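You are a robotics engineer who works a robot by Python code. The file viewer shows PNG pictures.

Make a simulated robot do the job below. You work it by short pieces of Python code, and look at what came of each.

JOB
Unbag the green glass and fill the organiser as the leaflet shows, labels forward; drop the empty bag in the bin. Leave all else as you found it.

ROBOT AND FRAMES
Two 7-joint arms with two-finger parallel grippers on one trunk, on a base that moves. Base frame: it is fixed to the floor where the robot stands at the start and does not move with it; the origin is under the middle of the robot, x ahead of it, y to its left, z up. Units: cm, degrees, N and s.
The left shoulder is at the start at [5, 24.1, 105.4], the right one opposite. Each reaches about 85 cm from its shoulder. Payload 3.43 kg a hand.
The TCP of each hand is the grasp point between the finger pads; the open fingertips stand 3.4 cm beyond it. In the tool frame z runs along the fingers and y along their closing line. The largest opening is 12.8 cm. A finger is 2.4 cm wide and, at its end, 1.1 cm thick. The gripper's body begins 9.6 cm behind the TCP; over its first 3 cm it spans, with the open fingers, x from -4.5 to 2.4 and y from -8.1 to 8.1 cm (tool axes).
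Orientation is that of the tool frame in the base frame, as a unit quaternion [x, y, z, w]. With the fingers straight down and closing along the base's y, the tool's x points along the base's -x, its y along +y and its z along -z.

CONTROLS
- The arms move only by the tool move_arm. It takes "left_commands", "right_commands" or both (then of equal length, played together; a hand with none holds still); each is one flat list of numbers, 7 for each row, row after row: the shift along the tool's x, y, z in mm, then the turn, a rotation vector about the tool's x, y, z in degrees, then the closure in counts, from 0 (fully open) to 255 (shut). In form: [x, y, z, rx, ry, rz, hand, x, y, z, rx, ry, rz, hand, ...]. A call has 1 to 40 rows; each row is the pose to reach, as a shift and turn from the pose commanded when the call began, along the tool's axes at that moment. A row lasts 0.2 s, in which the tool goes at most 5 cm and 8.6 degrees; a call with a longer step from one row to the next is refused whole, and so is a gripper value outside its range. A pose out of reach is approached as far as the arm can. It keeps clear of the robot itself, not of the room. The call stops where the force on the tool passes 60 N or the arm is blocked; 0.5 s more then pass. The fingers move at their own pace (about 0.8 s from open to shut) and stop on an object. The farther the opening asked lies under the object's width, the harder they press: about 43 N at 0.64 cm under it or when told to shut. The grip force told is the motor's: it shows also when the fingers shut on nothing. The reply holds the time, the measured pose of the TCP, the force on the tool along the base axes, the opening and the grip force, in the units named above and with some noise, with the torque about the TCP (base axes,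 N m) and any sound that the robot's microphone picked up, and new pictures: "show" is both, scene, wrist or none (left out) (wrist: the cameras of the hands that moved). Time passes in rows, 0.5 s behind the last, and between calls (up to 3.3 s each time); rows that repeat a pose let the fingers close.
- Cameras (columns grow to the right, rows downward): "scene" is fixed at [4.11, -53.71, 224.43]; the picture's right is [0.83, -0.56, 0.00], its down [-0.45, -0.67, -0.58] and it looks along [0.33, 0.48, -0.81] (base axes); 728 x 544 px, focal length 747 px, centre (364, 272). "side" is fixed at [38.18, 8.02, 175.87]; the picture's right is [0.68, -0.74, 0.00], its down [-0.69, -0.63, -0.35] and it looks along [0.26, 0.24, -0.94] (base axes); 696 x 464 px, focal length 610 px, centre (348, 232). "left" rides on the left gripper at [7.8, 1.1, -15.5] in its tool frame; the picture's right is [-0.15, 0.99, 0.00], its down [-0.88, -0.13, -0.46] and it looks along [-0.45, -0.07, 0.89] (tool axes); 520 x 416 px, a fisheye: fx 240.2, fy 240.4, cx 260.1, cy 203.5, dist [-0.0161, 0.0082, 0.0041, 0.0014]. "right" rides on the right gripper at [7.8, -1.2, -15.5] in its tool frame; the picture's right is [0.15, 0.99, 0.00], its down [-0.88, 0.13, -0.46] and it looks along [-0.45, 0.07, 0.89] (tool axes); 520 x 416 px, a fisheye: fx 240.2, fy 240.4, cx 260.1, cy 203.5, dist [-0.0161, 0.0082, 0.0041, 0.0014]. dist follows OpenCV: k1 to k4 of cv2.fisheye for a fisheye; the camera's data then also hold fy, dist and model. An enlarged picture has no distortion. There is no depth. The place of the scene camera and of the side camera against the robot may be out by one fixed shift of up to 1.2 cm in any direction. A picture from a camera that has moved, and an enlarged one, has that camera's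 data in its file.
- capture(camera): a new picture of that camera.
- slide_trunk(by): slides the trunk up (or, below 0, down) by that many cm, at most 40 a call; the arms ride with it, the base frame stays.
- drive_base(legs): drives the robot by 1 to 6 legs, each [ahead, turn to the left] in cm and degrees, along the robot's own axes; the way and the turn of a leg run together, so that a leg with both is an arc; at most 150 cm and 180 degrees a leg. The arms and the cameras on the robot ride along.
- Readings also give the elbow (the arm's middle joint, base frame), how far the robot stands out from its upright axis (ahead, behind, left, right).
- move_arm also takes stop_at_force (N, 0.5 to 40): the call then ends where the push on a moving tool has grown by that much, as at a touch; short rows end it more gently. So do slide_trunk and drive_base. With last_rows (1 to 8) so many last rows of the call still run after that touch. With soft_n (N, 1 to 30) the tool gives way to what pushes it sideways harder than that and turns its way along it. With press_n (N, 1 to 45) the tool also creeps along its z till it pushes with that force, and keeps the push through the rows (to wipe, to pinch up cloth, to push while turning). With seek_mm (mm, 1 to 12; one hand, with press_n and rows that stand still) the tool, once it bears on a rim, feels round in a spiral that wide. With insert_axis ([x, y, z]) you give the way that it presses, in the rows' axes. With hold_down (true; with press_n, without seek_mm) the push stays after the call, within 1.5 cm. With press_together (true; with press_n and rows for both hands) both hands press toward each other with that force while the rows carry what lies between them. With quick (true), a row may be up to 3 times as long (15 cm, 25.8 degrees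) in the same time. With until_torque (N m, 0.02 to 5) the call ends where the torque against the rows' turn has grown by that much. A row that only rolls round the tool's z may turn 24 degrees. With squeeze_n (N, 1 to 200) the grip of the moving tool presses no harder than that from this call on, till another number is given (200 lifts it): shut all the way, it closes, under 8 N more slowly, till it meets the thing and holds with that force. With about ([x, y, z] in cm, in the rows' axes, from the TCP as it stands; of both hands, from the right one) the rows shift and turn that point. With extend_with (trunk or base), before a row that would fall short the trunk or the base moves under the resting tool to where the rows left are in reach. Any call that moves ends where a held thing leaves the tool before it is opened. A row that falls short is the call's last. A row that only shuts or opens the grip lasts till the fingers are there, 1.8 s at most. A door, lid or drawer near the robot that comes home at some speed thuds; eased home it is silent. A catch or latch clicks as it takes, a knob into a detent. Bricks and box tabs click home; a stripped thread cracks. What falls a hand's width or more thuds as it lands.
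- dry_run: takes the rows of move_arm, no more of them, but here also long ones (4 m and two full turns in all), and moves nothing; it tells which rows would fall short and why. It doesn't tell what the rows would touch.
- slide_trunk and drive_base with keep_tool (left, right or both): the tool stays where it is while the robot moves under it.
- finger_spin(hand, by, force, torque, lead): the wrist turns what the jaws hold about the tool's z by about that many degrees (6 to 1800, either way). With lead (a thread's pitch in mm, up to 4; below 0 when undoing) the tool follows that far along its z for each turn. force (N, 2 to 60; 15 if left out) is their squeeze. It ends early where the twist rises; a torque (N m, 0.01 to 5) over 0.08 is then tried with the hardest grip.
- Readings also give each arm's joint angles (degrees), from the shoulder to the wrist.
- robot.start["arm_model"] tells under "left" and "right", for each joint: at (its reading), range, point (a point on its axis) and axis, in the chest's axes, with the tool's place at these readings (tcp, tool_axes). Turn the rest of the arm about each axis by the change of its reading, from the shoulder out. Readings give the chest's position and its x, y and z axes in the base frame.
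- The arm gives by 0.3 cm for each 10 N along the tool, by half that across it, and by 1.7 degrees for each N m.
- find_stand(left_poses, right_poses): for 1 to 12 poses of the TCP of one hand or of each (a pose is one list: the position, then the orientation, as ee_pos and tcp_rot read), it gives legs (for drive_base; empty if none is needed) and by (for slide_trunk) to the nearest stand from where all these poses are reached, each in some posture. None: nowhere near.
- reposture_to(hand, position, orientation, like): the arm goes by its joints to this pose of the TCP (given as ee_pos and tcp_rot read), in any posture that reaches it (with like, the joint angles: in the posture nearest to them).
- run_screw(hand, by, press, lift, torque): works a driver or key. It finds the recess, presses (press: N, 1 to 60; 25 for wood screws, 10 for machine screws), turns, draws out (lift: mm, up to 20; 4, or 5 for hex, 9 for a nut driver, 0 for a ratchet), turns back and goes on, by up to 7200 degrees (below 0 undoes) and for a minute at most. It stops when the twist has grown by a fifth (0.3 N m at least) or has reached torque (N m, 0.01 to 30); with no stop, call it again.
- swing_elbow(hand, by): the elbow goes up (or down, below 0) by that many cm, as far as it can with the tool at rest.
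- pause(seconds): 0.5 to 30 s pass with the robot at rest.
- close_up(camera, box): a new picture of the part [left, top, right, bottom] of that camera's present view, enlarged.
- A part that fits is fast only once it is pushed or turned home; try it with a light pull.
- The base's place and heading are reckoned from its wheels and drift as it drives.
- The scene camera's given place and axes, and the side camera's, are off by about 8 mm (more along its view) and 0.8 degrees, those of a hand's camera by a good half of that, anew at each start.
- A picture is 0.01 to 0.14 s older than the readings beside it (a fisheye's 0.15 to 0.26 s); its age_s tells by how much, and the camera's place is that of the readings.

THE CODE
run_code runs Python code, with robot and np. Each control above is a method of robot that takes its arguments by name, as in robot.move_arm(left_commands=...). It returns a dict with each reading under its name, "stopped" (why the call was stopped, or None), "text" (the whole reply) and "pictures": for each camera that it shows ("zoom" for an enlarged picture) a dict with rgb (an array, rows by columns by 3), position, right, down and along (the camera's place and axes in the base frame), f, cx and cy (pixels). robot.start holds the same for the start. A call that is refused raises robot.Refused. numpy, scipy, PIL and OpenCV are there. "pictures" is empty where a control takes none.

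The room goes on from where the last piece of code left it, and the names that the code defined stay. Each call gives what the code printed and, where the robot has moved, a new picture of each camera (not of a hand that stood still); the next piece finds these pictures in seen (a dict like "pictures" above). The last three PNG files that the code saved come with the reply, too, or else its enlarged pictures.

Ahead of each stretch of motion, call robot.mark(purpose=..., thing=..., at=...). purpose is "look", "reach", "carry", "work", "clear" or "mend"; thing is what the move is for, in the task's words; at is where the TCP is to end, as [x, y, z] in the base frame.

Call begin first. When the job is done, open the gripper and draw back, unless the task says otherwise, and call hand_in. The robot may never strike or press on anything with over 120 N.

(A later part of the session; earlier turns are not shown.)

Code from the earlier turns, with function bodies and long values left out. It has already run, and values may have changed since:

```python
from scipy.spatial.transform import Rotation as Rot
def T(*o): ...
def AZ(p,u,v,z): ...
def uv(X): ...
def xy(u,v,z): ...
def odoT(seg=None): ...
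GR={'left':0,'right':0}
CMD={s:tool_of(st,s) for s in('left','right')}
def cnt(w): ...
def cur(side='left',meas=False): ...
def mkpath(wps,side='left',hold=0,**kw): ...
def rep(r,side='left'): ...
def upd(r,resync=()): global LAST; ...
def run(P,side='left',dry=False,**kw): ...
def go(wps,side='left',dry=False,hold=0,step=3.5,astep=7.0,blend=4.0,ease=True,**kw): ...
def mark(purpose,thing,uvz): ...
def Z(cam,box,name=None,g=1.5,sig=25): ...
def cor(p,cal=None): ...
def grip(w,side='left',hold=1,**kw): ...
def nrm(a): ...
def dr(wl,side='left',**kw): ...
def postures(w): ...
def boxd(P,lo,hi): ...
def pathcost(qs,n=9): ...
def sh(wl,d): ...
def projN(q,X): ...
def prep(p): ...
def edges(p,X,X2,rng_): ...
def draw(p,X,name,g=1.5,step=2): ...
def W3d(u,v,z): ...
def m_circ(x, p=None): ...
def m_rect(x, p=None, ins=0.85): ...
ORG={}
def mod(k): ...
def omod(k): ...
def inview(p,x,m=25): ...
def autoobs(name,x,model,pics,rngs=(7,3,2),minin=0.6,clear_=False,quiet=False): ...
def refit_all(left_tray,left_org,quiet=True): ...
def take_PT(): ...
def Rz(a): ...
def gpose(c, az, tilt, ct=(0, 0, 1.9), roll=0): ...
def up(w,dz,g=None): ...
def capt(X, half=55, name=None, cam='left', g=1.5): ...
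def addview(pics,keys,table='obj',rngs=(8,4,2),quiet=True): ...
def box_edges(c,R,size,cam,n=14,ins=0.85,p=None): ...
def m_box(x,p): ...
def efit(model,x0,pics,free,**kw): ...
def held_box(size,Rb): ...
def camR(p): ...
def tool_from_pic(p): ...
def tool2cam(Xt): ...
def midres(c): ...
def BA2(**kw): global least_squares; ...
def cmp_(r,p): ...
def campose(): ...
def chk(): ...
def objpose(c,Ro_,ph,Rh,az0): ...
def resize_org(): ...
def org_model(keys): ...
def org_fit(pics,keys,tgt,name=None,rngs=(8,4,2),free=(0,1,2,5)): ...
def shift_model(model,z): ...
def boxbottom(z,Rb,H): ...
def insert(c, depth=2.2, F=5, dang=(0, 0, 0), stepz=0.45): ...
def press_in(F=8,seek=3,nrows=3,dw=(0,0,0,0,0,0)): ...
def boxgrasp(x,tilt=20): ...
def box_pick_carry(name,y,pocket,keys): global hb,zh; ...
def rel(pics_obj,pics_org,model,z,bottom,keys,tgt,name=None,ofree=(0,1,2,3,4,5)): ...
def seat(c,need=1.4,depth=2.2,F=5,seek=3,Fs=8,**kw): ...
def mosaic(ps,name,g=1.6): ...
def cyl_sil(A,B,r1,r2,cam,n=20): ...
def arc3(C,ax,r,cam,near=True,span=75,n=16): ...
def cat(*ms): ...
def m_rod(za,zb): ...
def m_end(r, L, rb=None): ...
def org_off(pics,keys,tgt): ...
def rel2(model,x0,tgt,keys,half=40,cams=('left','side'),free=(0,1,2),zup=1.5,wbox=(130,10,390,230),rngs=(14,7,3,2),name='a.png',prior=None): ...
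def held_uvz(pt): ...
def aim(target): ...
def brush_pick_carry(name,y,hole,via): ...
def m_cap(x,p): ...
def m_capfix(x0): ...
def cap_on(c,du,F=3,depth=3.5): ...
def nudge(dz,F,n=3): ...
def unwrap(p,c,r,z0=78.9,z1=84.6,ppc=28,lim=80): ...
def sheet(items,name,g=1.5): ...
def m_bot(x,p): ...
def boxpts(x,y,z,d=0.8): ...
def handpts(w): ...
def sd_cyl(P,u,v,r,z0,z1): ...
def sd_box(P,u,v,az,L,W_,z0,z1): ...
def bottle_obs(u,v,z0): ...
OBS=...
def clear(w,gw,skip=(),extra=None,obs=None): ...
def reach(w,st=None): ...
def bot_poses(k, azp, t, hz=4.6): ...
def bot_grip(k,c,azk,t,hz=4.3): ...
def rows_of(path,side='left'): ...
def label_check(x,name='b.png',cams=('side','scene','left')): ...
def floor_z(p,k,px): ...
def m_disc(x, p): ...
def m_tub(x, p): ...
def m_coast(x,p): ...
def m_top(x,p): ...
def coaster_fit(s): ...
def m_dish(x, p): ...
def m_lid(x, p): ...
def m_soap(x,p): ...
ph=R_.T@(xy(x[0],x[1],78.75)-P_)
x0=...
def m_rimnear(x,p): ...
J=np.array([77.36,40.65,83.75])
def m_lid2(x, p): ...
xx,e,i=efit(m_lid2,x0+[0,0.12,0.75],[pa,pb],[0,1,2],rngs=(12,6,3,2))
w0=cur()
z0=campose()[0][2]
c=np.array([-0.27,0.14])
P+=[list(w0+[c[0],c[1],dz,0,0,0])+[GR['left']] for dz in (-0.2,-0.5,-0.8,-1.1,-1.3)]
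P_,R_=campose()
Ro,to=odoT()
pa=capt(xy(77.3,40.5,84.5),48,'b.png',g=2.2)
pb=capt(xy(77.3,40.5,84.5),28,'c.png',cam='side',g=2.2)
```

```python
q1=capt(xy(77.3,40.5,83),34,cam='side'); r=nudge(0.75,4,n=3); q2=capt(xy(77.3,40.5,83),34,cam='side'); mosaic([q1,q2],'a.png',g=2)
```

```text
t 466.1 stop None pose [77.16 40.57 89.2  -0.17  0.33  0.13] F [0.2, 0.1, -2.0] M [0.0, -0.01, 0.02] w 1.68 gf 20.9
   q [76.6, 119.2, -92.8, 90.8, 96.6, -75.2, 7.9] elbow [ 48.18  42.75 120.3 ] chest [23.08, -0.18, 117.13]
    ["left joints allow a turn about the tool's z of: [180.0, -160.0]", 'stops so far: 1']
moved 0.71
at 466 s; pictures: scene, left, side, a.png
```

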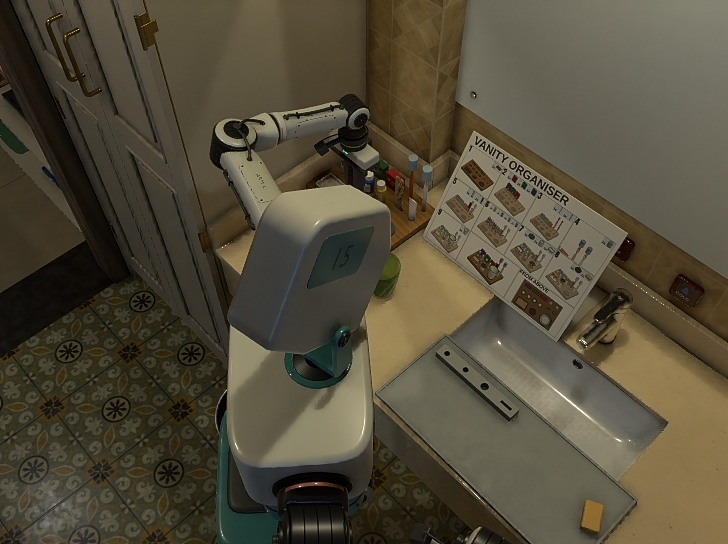

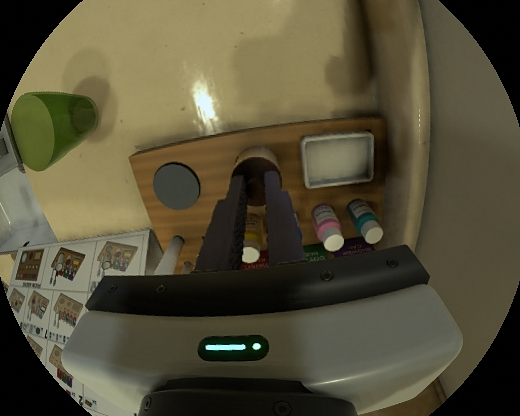

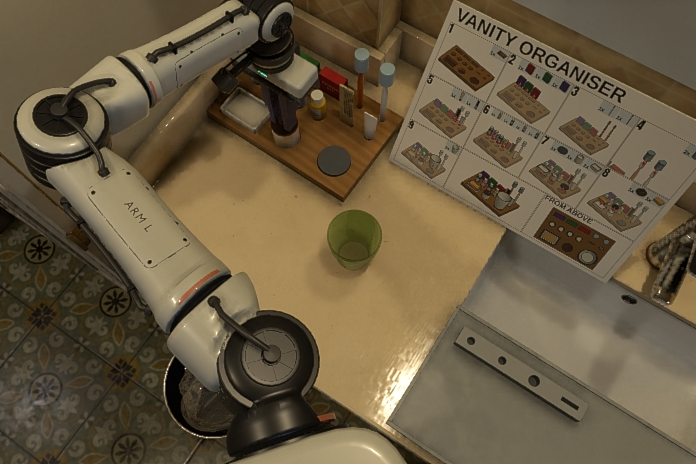

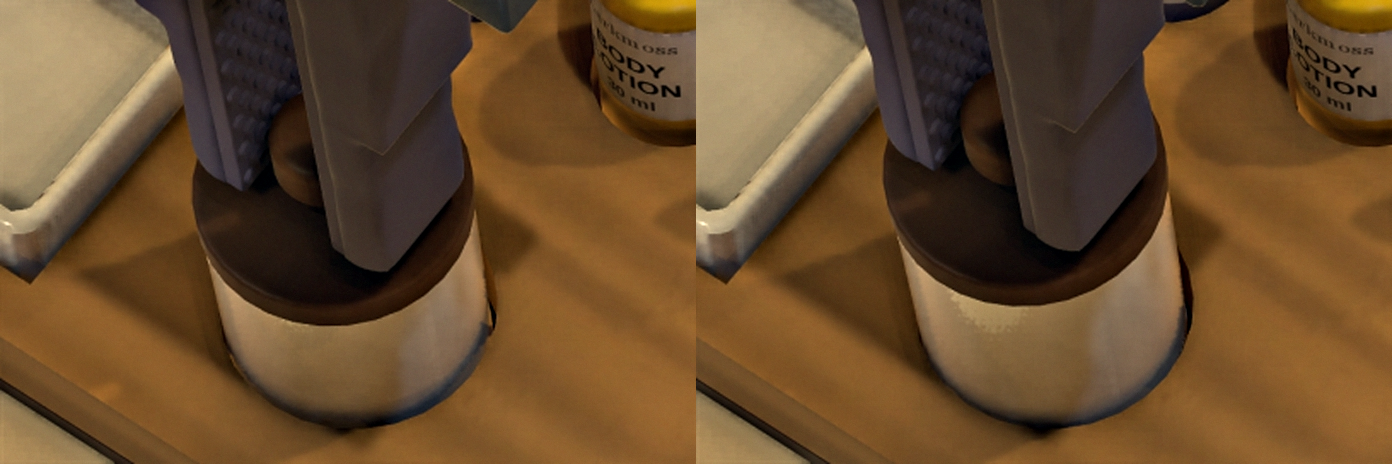

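```python
r=nudge(-1.05,4,n=3); print(held_uvz(ph))
OBS['jar']=[('c',77.3,40.6,2.35,78,84.4),('c',77.3,40.6,0.95,78,85.9)]; OBS.pop('lid')
w=list(cur()); a=gpose((59.4,-48.3,79.7),-62.2,15,ct=(0,0,3.7)); hov=up(a,2.9)
wl=[[w[0],w[1],w[2]+5,0,0,0,cnt(3.0)],[77,20,96,-12,3,0,cnt(3.0)],[61,-38,93,-57,14,0,cnt(7.4)],up(hov,2.5),hov]
P=mkpath(wl,blend=3); print([clear(list(w_),12.8*(1-w_[6]/255),('jar',)) for w_ in P[::2]])
if dr(wl,blend=3):
    mark('clear','jar lid',wl[0]); r=grip(3.0,hold=2)
    mark('reach','soap',a); r=go(wl,blend=3)
    p=capt(xy(59.4,-48.3,80),62); x,e,i=efit(m_soap,np.array([59.45,-48.35,80.65,27.8,5.7,3.5,1.9]),[p],[0,1,3],rngs=(16,8,4,2)); print(x,e,i); draw(p,m_soap(x,p)[0],'a.png',step=1)
    q=capt(xy(78,42,82),70,'b.png',cam='side'); chk()
```

```text
resync; dev 0.35 cm 0.1 deg
t 467.4 stop stopped in row 3 (left hand): the force on the tool changed by as much as was asked; the commanded pose now lies on the row's line, as far along as the tool got pose [77.18 40.45 88.54 -0.29  0.33  0.13] F [0.8, -0.4, 0.1] M [0.0, 0.01, 0.0] w 1.68 gf 20.7
   q [76.5, 118.7, -94.0, 90.6, 96.6, -73.8, 8.1] elbow [ 48.37  42.76 120.32] chest [23.07, -0.19, 117.13]
    ["left joints allow a turn about the tool's z of: [180.0, -160.0]", 'stops so far: 1', "stopped in row 3 (left hand): the force on the tool changed by as much as was asked; the commanded pose now lies on the row's line, as far along as the tool got"]
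moved -0.73
[np.float64(77.36346502285605), np.float64(40.441610549784556), np.float64(83.17019794875172)]
[(4.71, 'yel'), (6.32, 'yel'), (6.69, 'comb'), (7.07, 'glass'), (6.68, 'glass'), (6.75, 'glass'), (9.4, 'glass'), (11.41, 'rack'), (10.67, 'rack'), (10.27, 'rack'), (9.91, 'rack'), (9.62, 'rack'), (10.86, 'tray'), (8.46, 'soap'), (4.75, 'soap'), (2.04, 'soap')]
31 every row is in reach
t 468.1 stop None pose [77.15 40.47 88.56 -0.17  0.22  0.13] F [0.0, -0.2, -0.6] M [0.05, -0.03, 0.0] w 2.96 gf 0.1
   q [76.5, 118.8, -94.1, 90.7, 96.7, -73.8, 8.0] elbow [ 48.2   42.79 120.49] chest [23.08, -0.18, 117.13]
    ["left joints allow a turn about the tool's z of: [180.0, -160.0]", 'stops so far: 1']
t 474.8 stop None pose [ 59.34 -47.45  86.25 -62.12  14.75   0.38] F [-0.4, 0.2, -0.9] M [0.03, 0.01, 0.04] w 7.4 gf 0.2
   q [77.0, -12.9, -83.9, 47.6, 66.1, -75.9, 36.8] elbow [ 59.31 -11.83 110.52] chest [23.05, -0.13, 116.96]
    ["left joints allow a turn about the tool's z of: [210.0, -140.0]", 'stops so far: 1']
[ 59.62005497 -48.34260069  80.65        27.75574218   5.7
   3.5          1.9       ] 0.22 0.71
cam-derived [ 59.39 -47.55  86.16 -62.07  14.75   0.44] minus cmd [ 0.44 -0.09 -0.02  0.13 -0.25  0.44]
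at 475 s; pictures: scene, left, side, a.png, b.png
```

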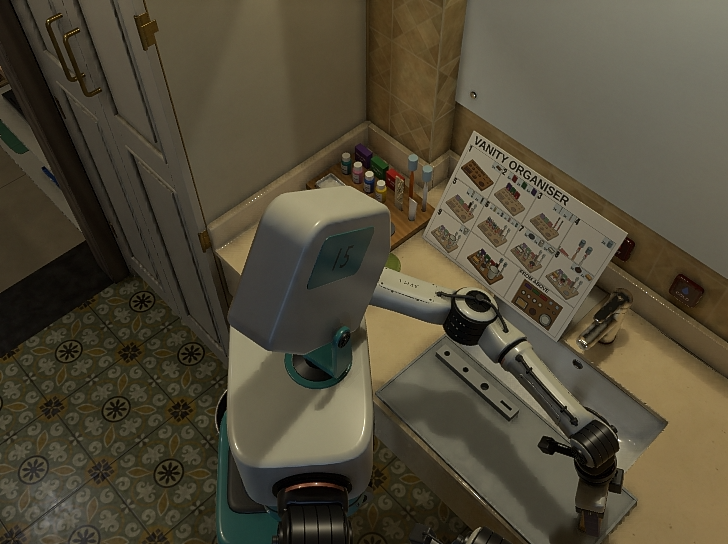

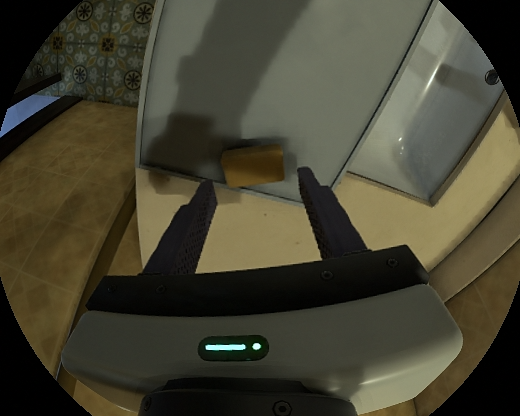

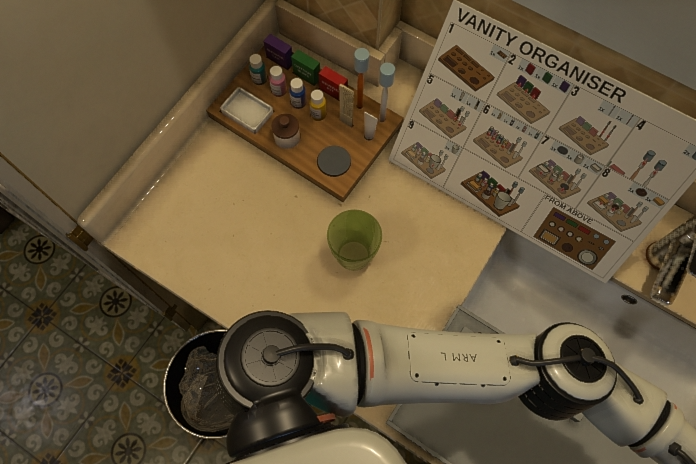

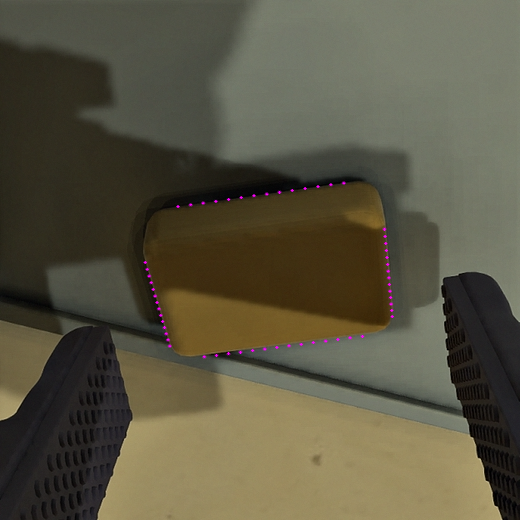

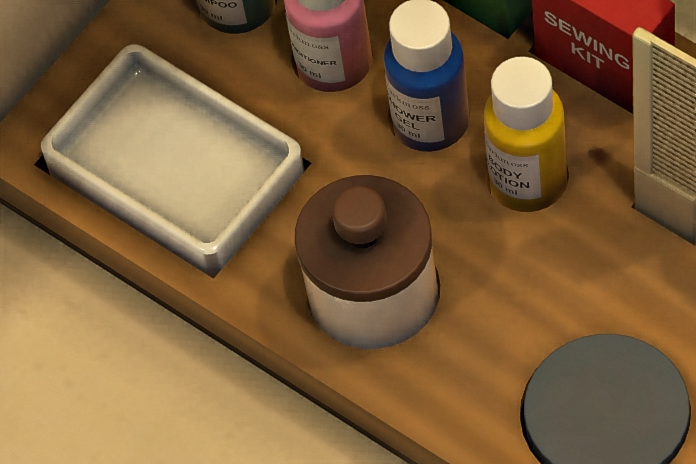

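```python
g=aim(gpose((x[0],x[1],79.68),x[3]-90,15,ct=(0,0,3.7))); xsoap=x.copy()
r=go([g+[GR['left']]],step=1.4,stop_at_force=4); w=chk()
if not r['stopped']:
    r=grip(0,squeeze_n=20)
    P_,R_=campose(); ph=R_.T@(xy(x[0],x[1],78.75)-P_); ph[1]=0; print(ph,'lowest tip corner',held_uvz([1.2,0,3.7])[2])
    hov=gpose((77.33,49.45,81.45+0.5),-0.2,15,ct=ph); g=list(cur())
    wl=[up(g,6),[73,-4,95,-35,15,0],[76,24,96,-15,15,0],[76.3,45,93,-2,15,0],up(hov,3),hov]
    P=mkpath(wl,blend=3); print([clear(list(w_),5.7,('soap',),extra=boxpts((-1,2.8),(-2.85,2.85),(2.7,4.9),1.0)) for w_ in P[::2]])
    if dr(wl,blend=3):
        mark('carry','soap',up(hov,-1.3)); r=go(wl,blend=3)
        x0=np.array(held_uvz(ph)); print(x0)
        pa=capt(xy(77.3,49.5,82),70,'b.png'); pb=capt(xy(77.3,49.5,82),42,'c.png',cam='side')
```

```text
cmd-cam [-0.44  0.09  0.02 -0.13  0.25 -0.44]
t 476.4 stop None pose [ 5.928e+01 -4.741e+01  8.327e+01 -6.217e+01  1.495e+01  1.000e-02] F [0.1, 1.0, -0.7] M [0.03, 0.01, 0.01] w 7.4 gf 0.1
   q [74.1, -14.0, -85.2, 45.2, 64.0, -73.0, 36.5] elbow [ 58.16 -12.16 108.8 ] chest [23.04, -0.13, 116.95]
    ["left joints allow a turn about the tool's z of: [210.0, -140.0]", 'stops so far: 1']
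cam-derived [ 5.911e+01 -4.756e+01  8.321e+01 -6.211e+01  1.489e+01  4.000e-02] minus cmd [ 0.37 -0.16 -0.06  0.22 -0.29  0.35]
t 477.9 stop None pose [ 59.25 -47.4   83.25 -62.18  14.9   -0.1 ] F [0.0, -0.5, 1.3] M [0.01, 0.01, 0.01] w 5.71 gf 20.6
   q [74.0, -14.0, -85.2, 45.3, 63.9, -73.1, 36.6] elbow [ 58.16 -12.16 108.8 ] chest [23.05, -0.12, 116.95]
    ["left joints allow a turn about the tool's z of: [210.0, -140.0]", 'stops so far: 1']
[0.21998496 0.         4.53394611] lowest tip corner 79.30398686716624
[(0.07, 'tray'), (4.82, 'tray'), (6.01, 'tray'), (6.87, 'tray'), (6.15, 'rack'), (6.94, 'rack'), (7.87, 'rack'), (9.25, 'rack'), (10.46, 'rack'), (8.8, 'glass'), (5.25, 'glass'), (3.92, 'glass'), (5.43, 'glass'), (5.12, 'jar'), (2.67, 'jar'), (2.27, 'jar'), (0.51, 'dish')]
34 every row is in reach
t 485.2 stop None pose [ 7.634e+01  4.967e+01  8.633e+01 -4.000e-02  1.489e+01 -4.300e-01] F [-0.4, 0.4, -0.2] M [-0.01, 0.01, 0.02] w 5.71 gf 20.6
   q [86.3, 129.4, -104.9, 85.1, 95.8, -57.7, -8.3] elbow [ 42.48  43.62 117.98] chest [23.09, -0.17, 117.35]
    ["left joints allow a turn about the tool's z of: [160.0, -180.0]", 'stops so far: 1']
[77.27447759 49.56877388 81.8858926 ]
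at 485 s; pictures: scene, left, side, b.png, c.png
```

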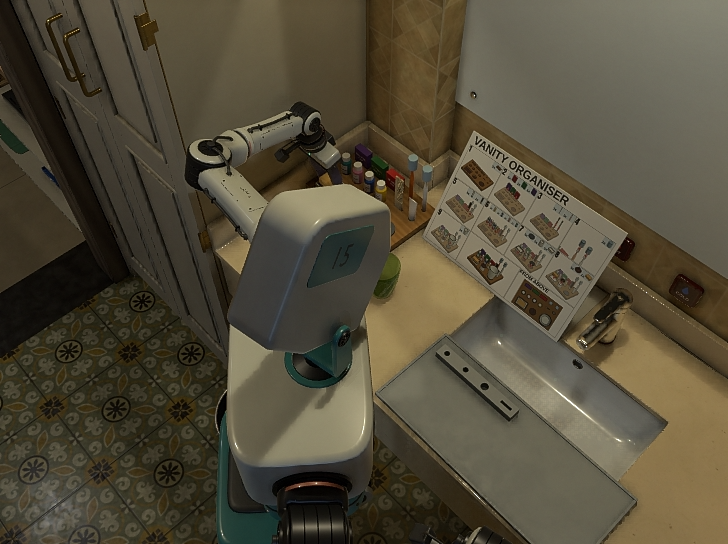

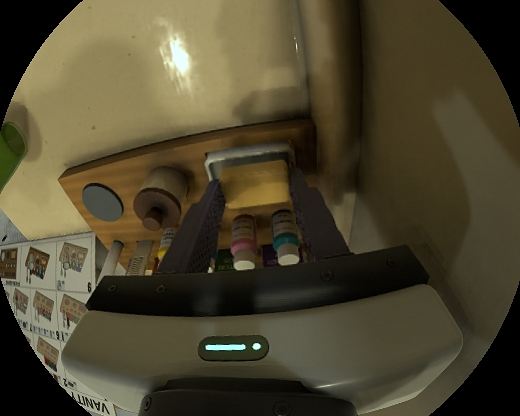

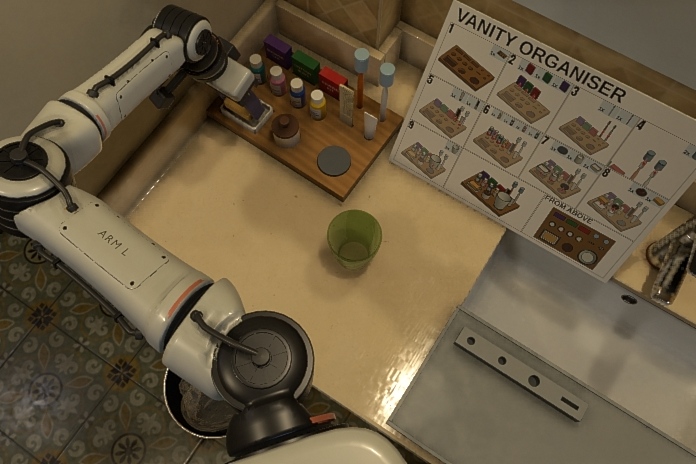

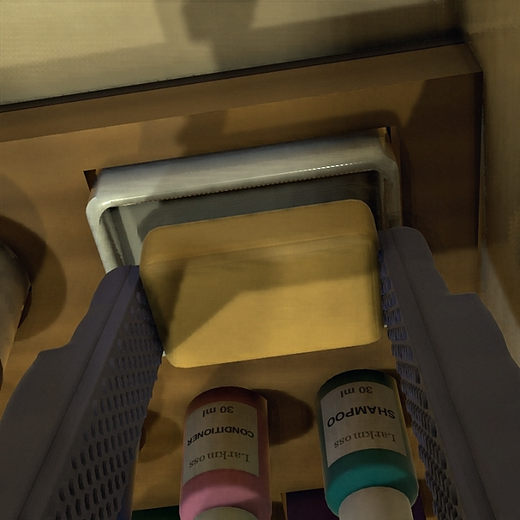

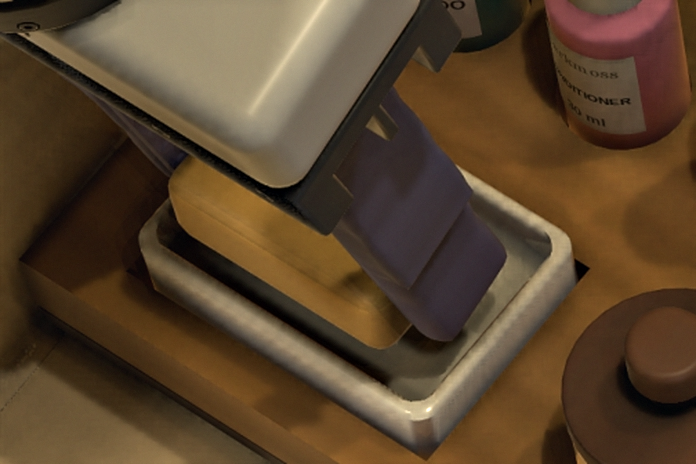

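```python
t=ORG['dish']; Rm=Rot.from_euler('z',t[3],degrees=True).as_matrix()[:2,:2]; cs=[t[:2]+Rm@np.array([s_*t[4]/2,t[5]/2]) for s_ in (-1,1)]
m=[uv(AZ(pa,*a_,80.4))[:2] for a_ in [(83,171),(390,126)]]; pa['off']=np.r_[np.mean(m,0)-np.mean(cs,0),0]; print(np.round(cs,2),np.round(m,2),pa['off'].round(2))
xx,e,i=efit(m_soap,np.array([x0[0]-pa['off'][0],x0[1]-pa['off'][1],x0[2]+1.9,89.9,5.7,3.5,1.9]),[pa],[0,1,3],rngs=(10,5,3,2)); print(xx.round(2),e,i); draw(pa,m_soap(xx,pa)[0],'b.png',step=1)
c=np.clip(t[:2]-xx[:2],-0.5,0.5); print(c)
d=insert(np.array([c[0],c[1],81.45-x0[2]]),depth=1.4,F=3,stepz=0.3)
pb=capt(xy(77.3,49.5,82),42,'c.png',cam='side')
```

```text
[[74.41 45.47]
 [74.45 53.64]] [[74.51 45.25]
 [74.54 53.26]] [ 0.09 -0.3   0.  ]
[77.12 49.89 83.79 90.14  5.7   3.5   1.9 ] 0.3 0.64
[ 0.19554609 -0.34682777]
resync; dev 0.88 cm 0.6 deg
t 487.1 stop stopped in row 7 (left hand): the force on the tool changed by as much as was asked; the commanded pose now lies on the row's line, as far along as the tool got pose [7.663e+01 4.932e+01 8.541e+01 1.300e-01 1.452e+01 3.000e-02] F [-0.6, -1.2, 1.5] M [-0.04, 0.01, -0.02] w 5.71 gf 20.7
   q [86.8, 128.4, -106.4, 84.5, 96.1, -56.9, -8.1] elbow [ 42.97  43.51 117.59] chest [23.08, -0.18, 117.35]
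    ["left joints allow a turn about the tool's z of: [160.0, -180.0]", 'stops so far: 1', "stopped in row 7 (left hand): the force on the tool changed by as much as was asked; the commanded pose now lies on the row's line, as far along as the tool got"]
below the rim by 0.44
at 487 s; pictures: scene, left, side, b.png, c.png
```

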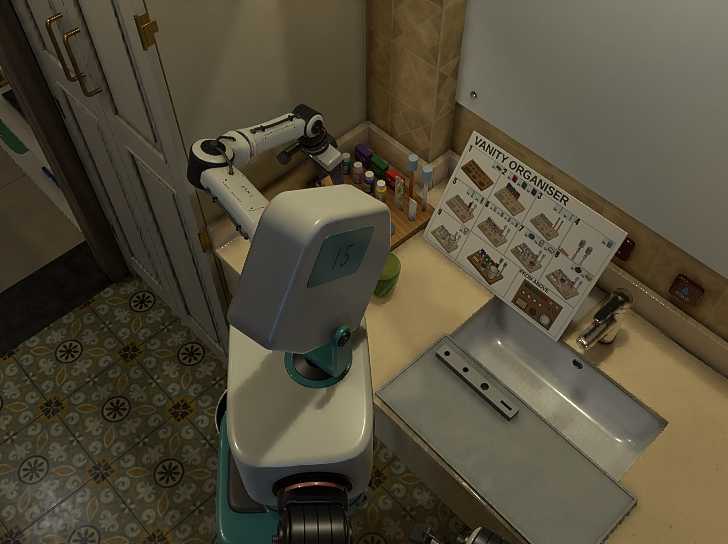

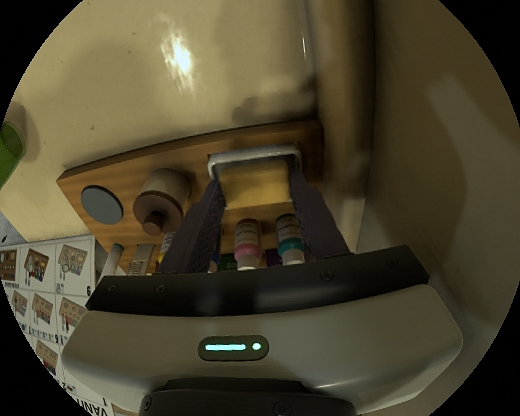

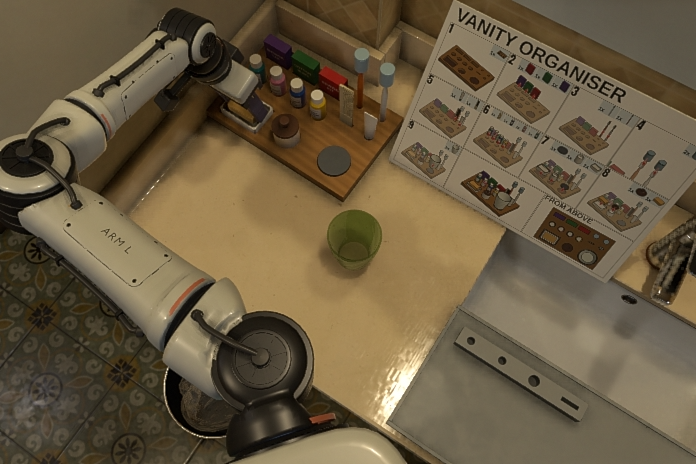

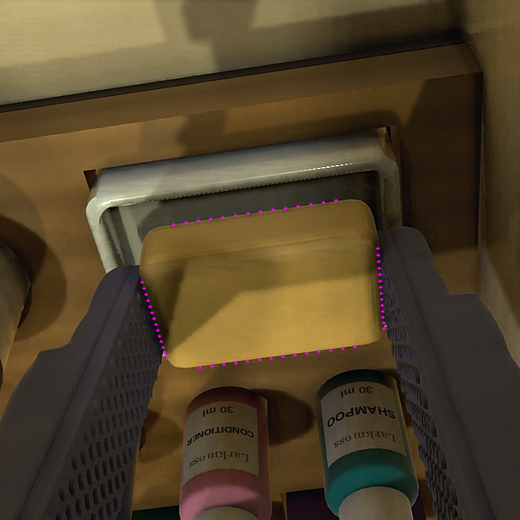

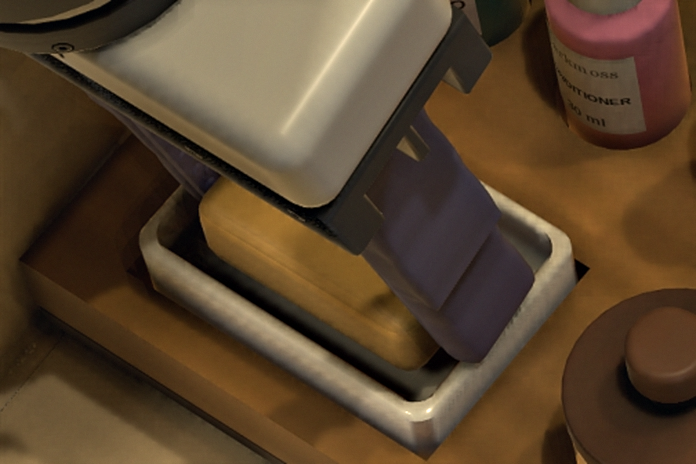

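```python
w=list(cur()); mark('clear','soap',up(w,7))
r=run(np.array([up(w,0.12)+[cnt(6.4)]]*3))
pb=capt(xy(77.3,49.5,82),42,'c.png',cam='side')
OBS['soap']=[('b',77.33,49.5,90,5.7,3.5,78,82.3)]
hov=[66.05,19.05,93.3,0,0,0]
wl=[[w[0]-0.8,w[1]-0.3,w[2]+6,0,14,0,cnt(6.4)],[72,37,96,0,7,0,cnt(6.4)],[66.5,21,96,0,0,0,cnt(10.4)],hov]
P=mkpath(wl,blend=3); print([clear(list(w_),12.8*(1-w_[6]/255),('soap','dish')) for w_ in P[::2]])
if dr(wl,blend=3):
    mark('reach','green glass',up(hov,-4.4)); r=go(wl,blend=3,step=3)
    p=capt(xy(66.1,19.1,86),85); x,e,i=efit(m_circ,np.array([66.05,19.05,88.0,4.2]),[p],[0,1,3],rngs=(16,8,4,2),name='a.png'); print(x,e,i)
    q=capt(xy(78,42,82),70,'b.png',cam='side'); chk()
```

```text
t 488.2 stop None pose [7.648e+01 4.922e+01 8.561e+01 1.300e-01 1.452e+01 3.000e-02] F [0.9, -0.8, -0.5] M [-0.02, 0.0, -0.01] w 6.71 gf 0.1
   q [86.6, 128.6, -106.2, 84.8, 96.0, -57.0, -7.9] elbow [ 42.95  43.63 117.39] chest [23.09, -0.17, 117.35]
    ["left joints allow a turn about the tool's z of: [160.0, -180.0]", 'stops so far: 1']
[(1.25, 'wall'), (2.48, 'wall'), (5.05, 'jar'), (7.3, 'jar'), (5.06, 'glass'), (4.52, 'glass'), (2.68, 'glass')]
14 every row is in reach
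t 492.0 stop None pose [6.585e+01 1.895e+01 9.318e+01 6.000e-02 4.500e-01 1.400e-01] F [-0.5, -0.3, 0.3] M [0.02, -0.01, 0.0] w 10.31 gf 0.1
   q [67.1, 120.6, -76.3, 138.6, 92.7, -76.9, 56.7] elbow [ 47.88  42.31 123.26] chest [23.19, -0.15, 117.44]
    ["left joints allow a turn about the tool's z of: [230.0, -110.0]", 'stops so far: 1']
[65.83316845 19.25036302 88.          4.44931784] 0.55 0.25
cam-derived [65.84 18.93 93.31 -0.17  0.47  0.2 ] minus cmd [-0.21 -0.12  0.01 -0.17  0.47  0.2 ]
at 492 s; pictures: scene, left, side, c.png, a.png, b.png
```

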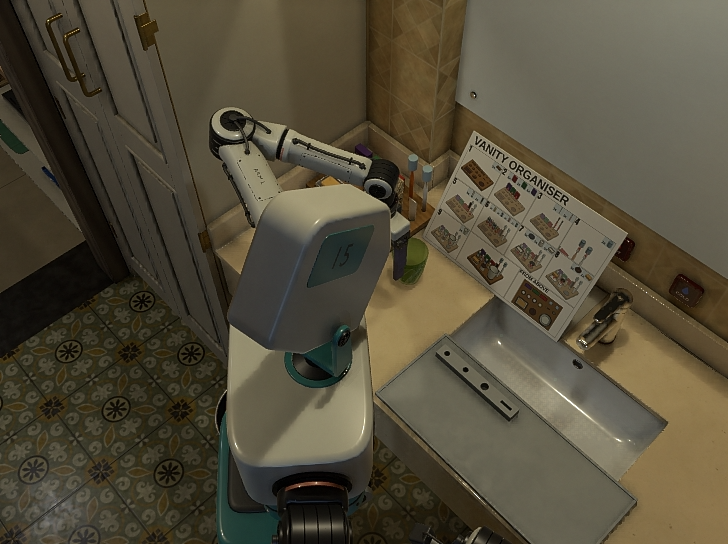

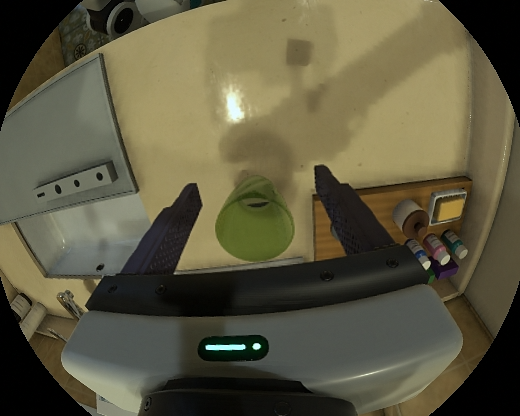

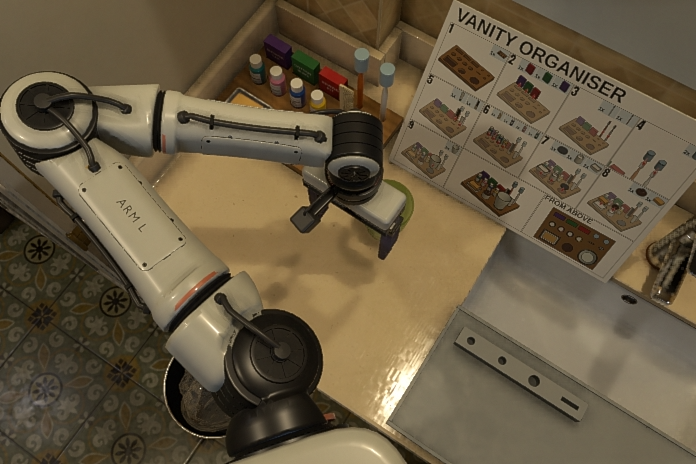

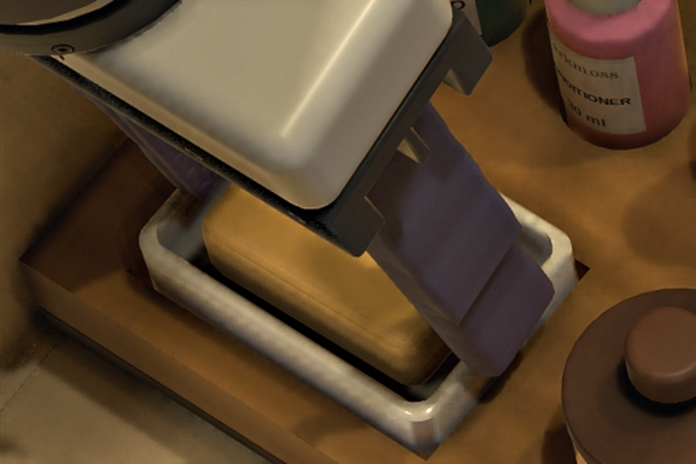

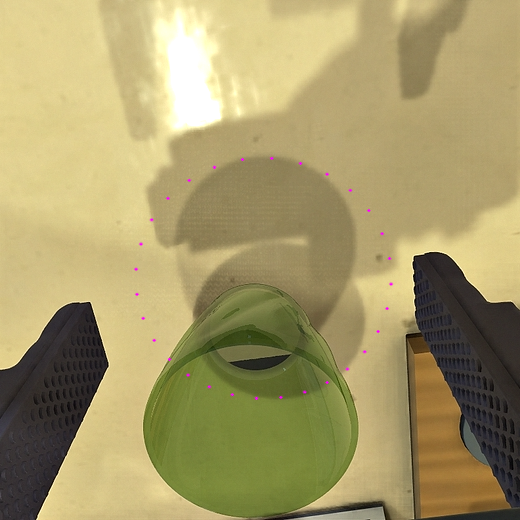

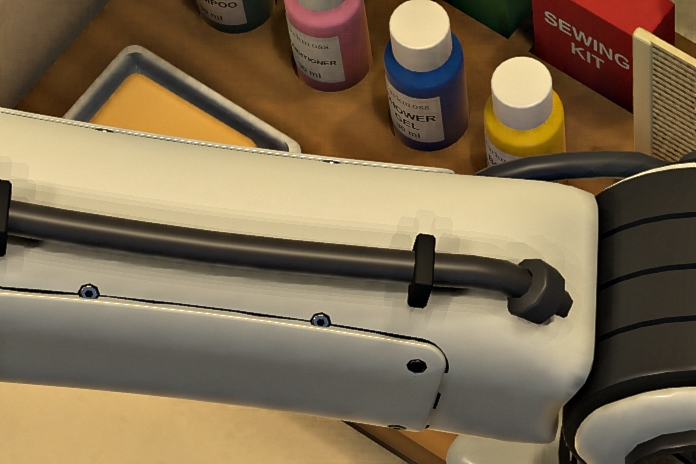

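```python
print(r['text'][:900])
s=uv(AZ(p,251,425,88.0)); print(s)
p=capt(xy(s[0],s[1],84),75); x,e,i=efit(m_circ,np.array([s[0],s[1],88.0,4.2]),[p],[0,1,3],rngs=(12,6,3,2),name='a.png'); print(x,e,i)
G1=capt(xy(x[0],x[1],83),40,'b.png',cam='scene'); G2=capt(xy(x[0],x[1],83),70,cam='side')
draw(G1,np.vstack([m_circ(x)[0],m_circ(np.array([x[0],x[1],78.1,2.9]))[0]]),'b.png'); draw(G2,np.vstack([m_circ(x)[0],m_circ(np.array([x[0],x[1],78.1,2.9]))[0]]),'c.png')
```

```text
time_s: 492.0
left_ee_pos: [62.73, 28.18, 93.19]
left_tcp_rot: [-0.073, 0.997, -0.001, 0.004]
left_wrist_force: [-0.5, -0.3, 0.3]
left_moment: [0.02, -0.01, 0.0]
left_gripper_width: 10.31
left_grip_force: 0.1
left_joint angles: [67.1, 120.6, -76.3, 138.6, 92.7, -76.9, 56.7]
left_elbow: [41.4, 48.67, 123.26]
right_ee_pos: [28.1, -42.65, 115.03]
right_tcp_rot: [0.619, 0.786, -0.001, 0.0]
right_wrist_force: [-0.3, -0.1, 0.9]
right_moment: [-0.01, 0.0, 0.01]
right_gripper_width: 10.53
right_grip_force: 0.1
right_joint angles: [169.9, 79.0, -126.4, 126.4, -52.4, 115.6, -81.3]
right_elbow: [3.13, -50.96, 124.57]
left joints allow a turn about the tool's z of: [230.0, -110.0]
trunk travel left (down, up): [-34.5, 5.6]
robot x, y, heading: [22.87, -0.34, -29.2]
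stands out: [31.7, 28.0, 57.8, 60.9]
chest position: [23.19, -0.15, 117.44]
chest axes: [[0.8718, -0.4898, 0.0], [0.4898, 0.8718, 0.0], 
[71.36 17.92 88.  ]
[71.82400674 17.84332668 88.          4.232905  ] 0.22 0.82
at 492 s; pictures: a.png, b.png, c.png
```

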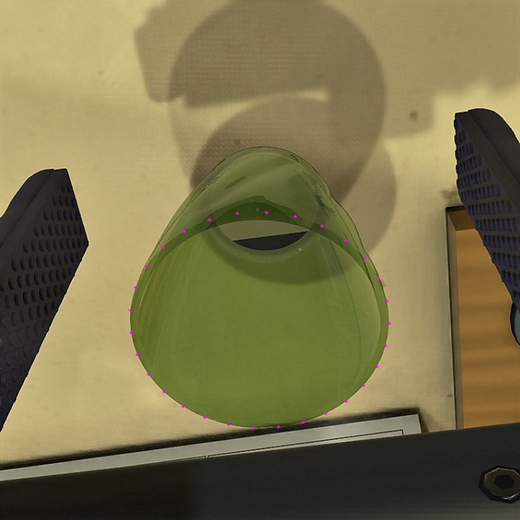

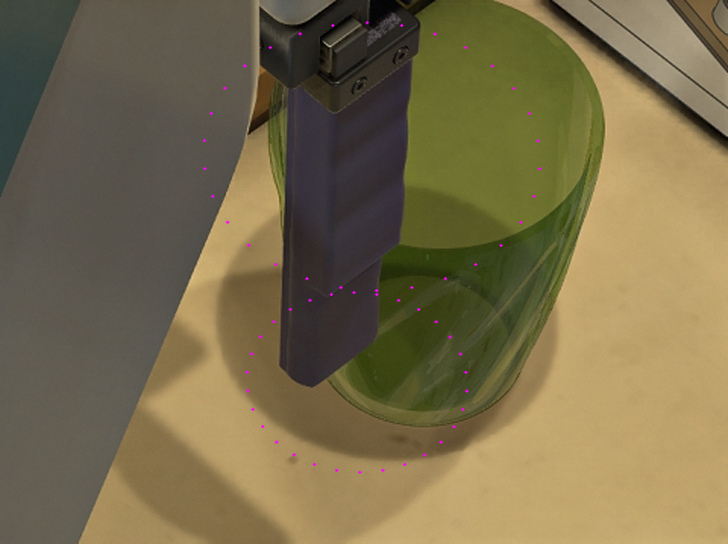

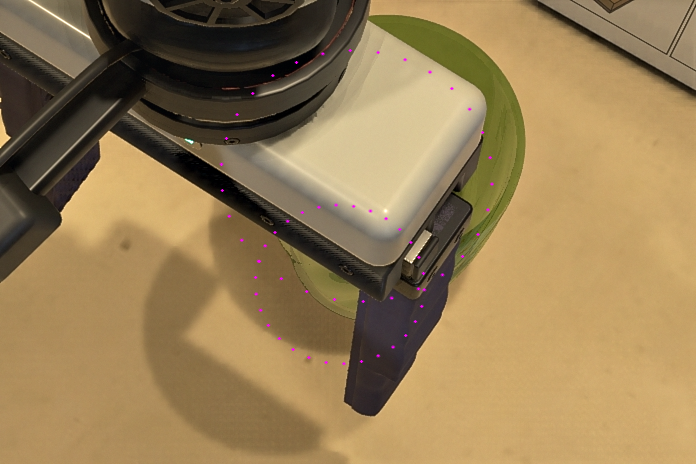

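```python
r=robot.pause(seconds=1.5); upd(r); rep(r,'left')
Z('scene',[340,170,480,300],'b.png'); Z('side',[270,110,480,290],'c.png'); F_=Z('left',[130,100,400,370],'a.png')
```

```text
t 493.6 stop None pose [ 6.589e+01  1.892e+01  9.319e+01 -6.000e-02  1.300e-01 -2.200e-01] F [0.3, 0.1, 0.7] M [0.0, -0.03, -0.01] w 10.31 gf 0.1
   q [66.9, 120.1, -76.0, 138.3, 92.8, -77.5, 56.9] elbow [ 48.57  42.29 123.31] chest [23.19, -0.15, 117.44]
    ['stops so far: 1']
at 494 s; pictures: scene, side, b.png, c.png, a.png
```

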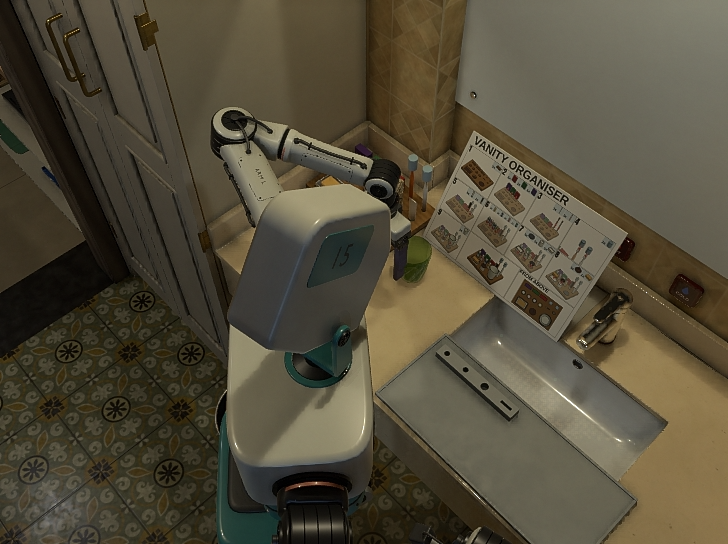

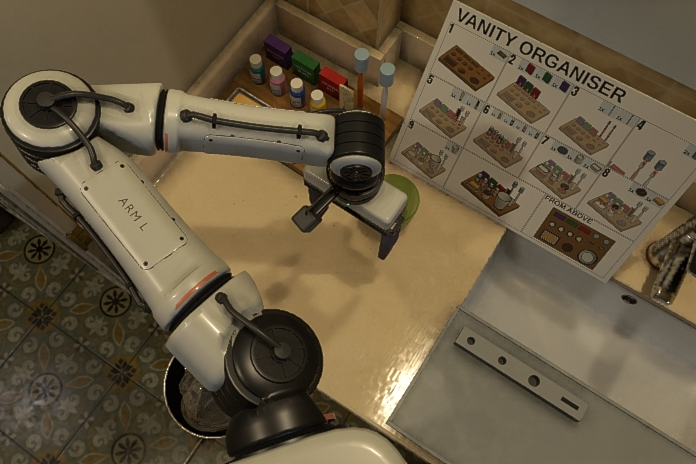

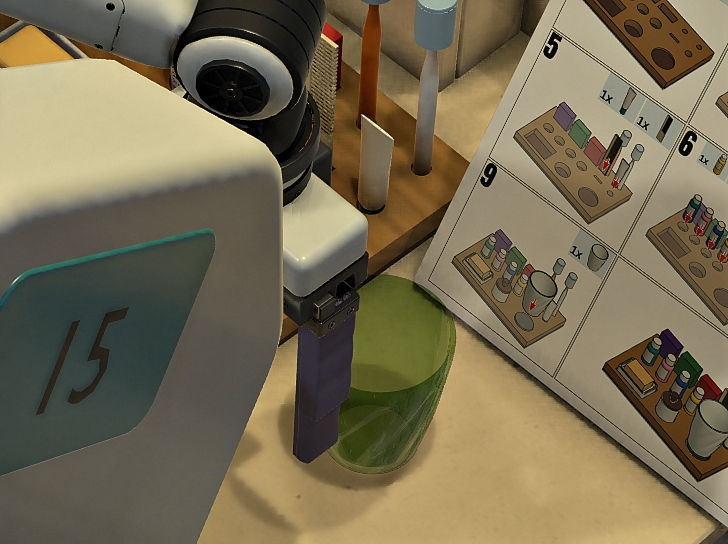

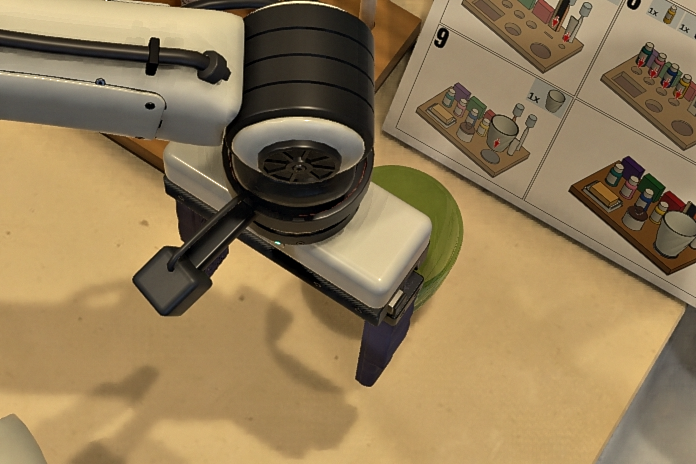

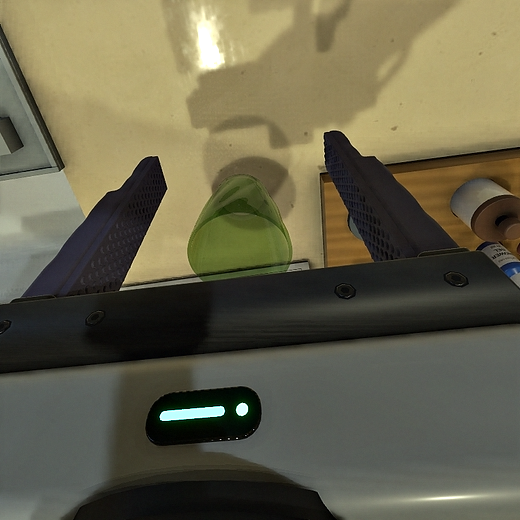

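```python
def m_glass(x,p):  # u,v of the axis, z of the foot
    C=xy(*(np.array(x[:3])+p.get('off',np.zeros(3)))); cam=cor(p)['position']; ax=nrm(xy(x[3]/10,x[4]/10,1))
    return cat(arc3(C+9.9*ax,ax,4.22,cam,near=False,span=88,n=36),arc3(C+0.05*ax,ax,2.88,cam,span=60,n=20))
G1=capt(xy(75,17.3,83),44,cam='scene'); G2=capt(xy(75,17.3,83),70,cam='side'); p=capt(xy(75,17.3,84),65)
res=[]
for P_,nm in ((p,'a.png'),(G1,'b.png'),(G2,'c.png')):
    best=None
    for s in ([74.6,17.3],[75.1,17.2],[75.6,17.1]):
        x_,e,i=efit(m_glass,np.array(s+[78.1,0,0]),[P_],[0,1],rngs=(24,12,5,2))
        if best is None or i>best[2]: best=(x_,e,i)
    print(P_['cam'],best[0].round(2),best[1:]); draw(P_,m_glass(best[0],P_)[0],nm,step=1); res.append(best[0])
```

```text
left [74.91 17.36 78.1   0.    0.  ] (0.49, 0.48)
scene [74.97 17.58 78.1   0.    0.  ] (0.36, 0.52)
side [74.77 17.42 78.1   0.    0.  ] (0.33, 0.62)
at 494 s; pictures: a.png, b.png, c.png
```

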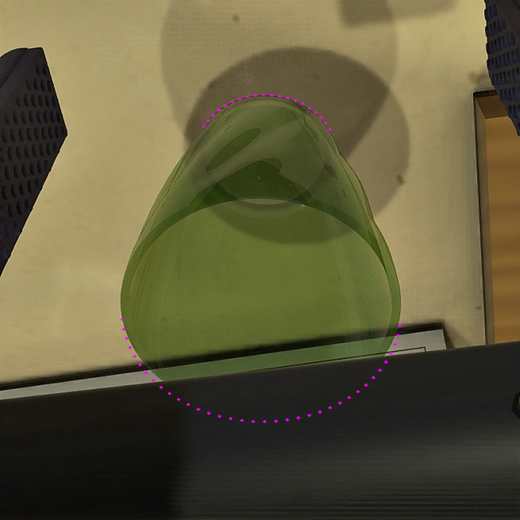

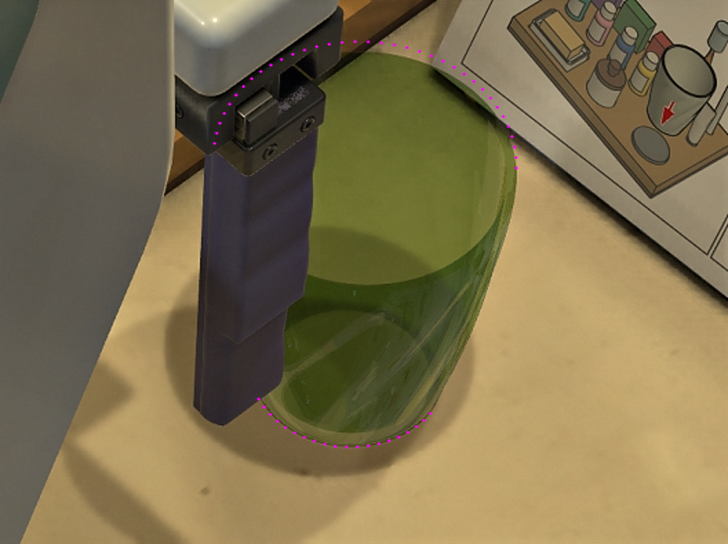

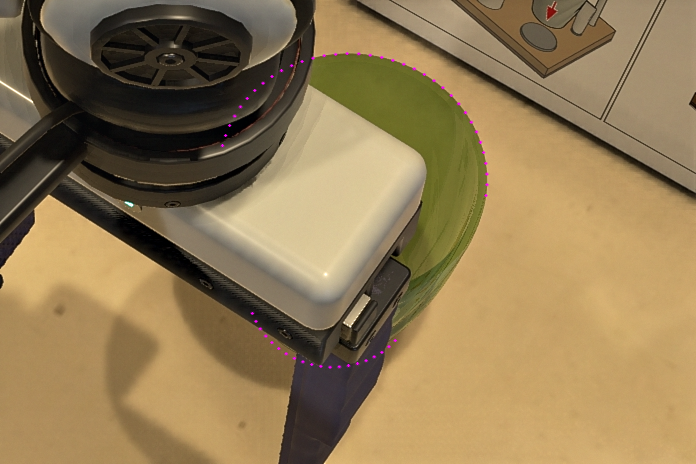

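```python
OBS['glass']=[('c',74.8,17.4,4.25,78,88.05)]
hov=[74.8,17.35,92.9,0,0,0]; mark('reach','green glass',up(hov,-4.0))
if dr([hov]):
    r=go([hov+[GR['left']]],step=3)
    p=capt(xy(74.8,17.4,86),85); x,e,i=efit(m_circ,np.array([74.8,17.35,88.0,4.22]),[p],[0,1,3],rngs=(12,6,3,2),name='a.png'); print(x,e,i)
    xb,e,i=efit(m_glass,np.array([x[0],x[1],78.1,0,0]),[p],[0,1,3,4],rngs=(6,4,2)); print(xb.round(2),e,i); chk()
    G2=capt(xy(75,17.4,83),70,cam='side'); draw(G2,m_glass(np.array([x[0],x[1],78.1,0,0]),G2)[0],'c.png',step=1)
    G1=capt(xy(75,17.4,83),44,cam='scene'); draw(G1,m_glass(np.array([x[0],x[1],78.1,0,0]),G1)[0],'b.png',step=1)
```

```text
5 every row is in reach
t 494.9 stop None pose [ 7.470e+01  1.720e+01  9.285e+01 -6.000e-02  2.000e-02 -2.300e-01] F [0.6, -0.2, 0.3] M [0.0, 0.04, 0.01] w 10.31 gf 0.1
   q [64.5, 105.0, -71.1, 120.5, 92.5, -81.9, 53.9] elbow [ 55.75  39.87 120.65] chest [23.19, -0.15, 117.44]
    ["left joints allow a turn about the tool's z of: [220.0, -110.0]", 'stops so far: 1']
[74.78589682 17.47395087 88.          4.22880562] 0.32 0.9
[ 7.482e+01  1.743e+01  7.810e+01 -3.000e-02  5.000e-02] 0.36 0.8
cam-derived [ 7.461e+01  1.729e+01  9.286e+01 -2.000e-01 -8.000e-02 -1.400e-01] minus cmd [-0.19 -0.06 -0.04 -0.2  -0.08 -0.14]
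at 495 s; pictures: scene, left, side, a.png, c.png, b.png
```

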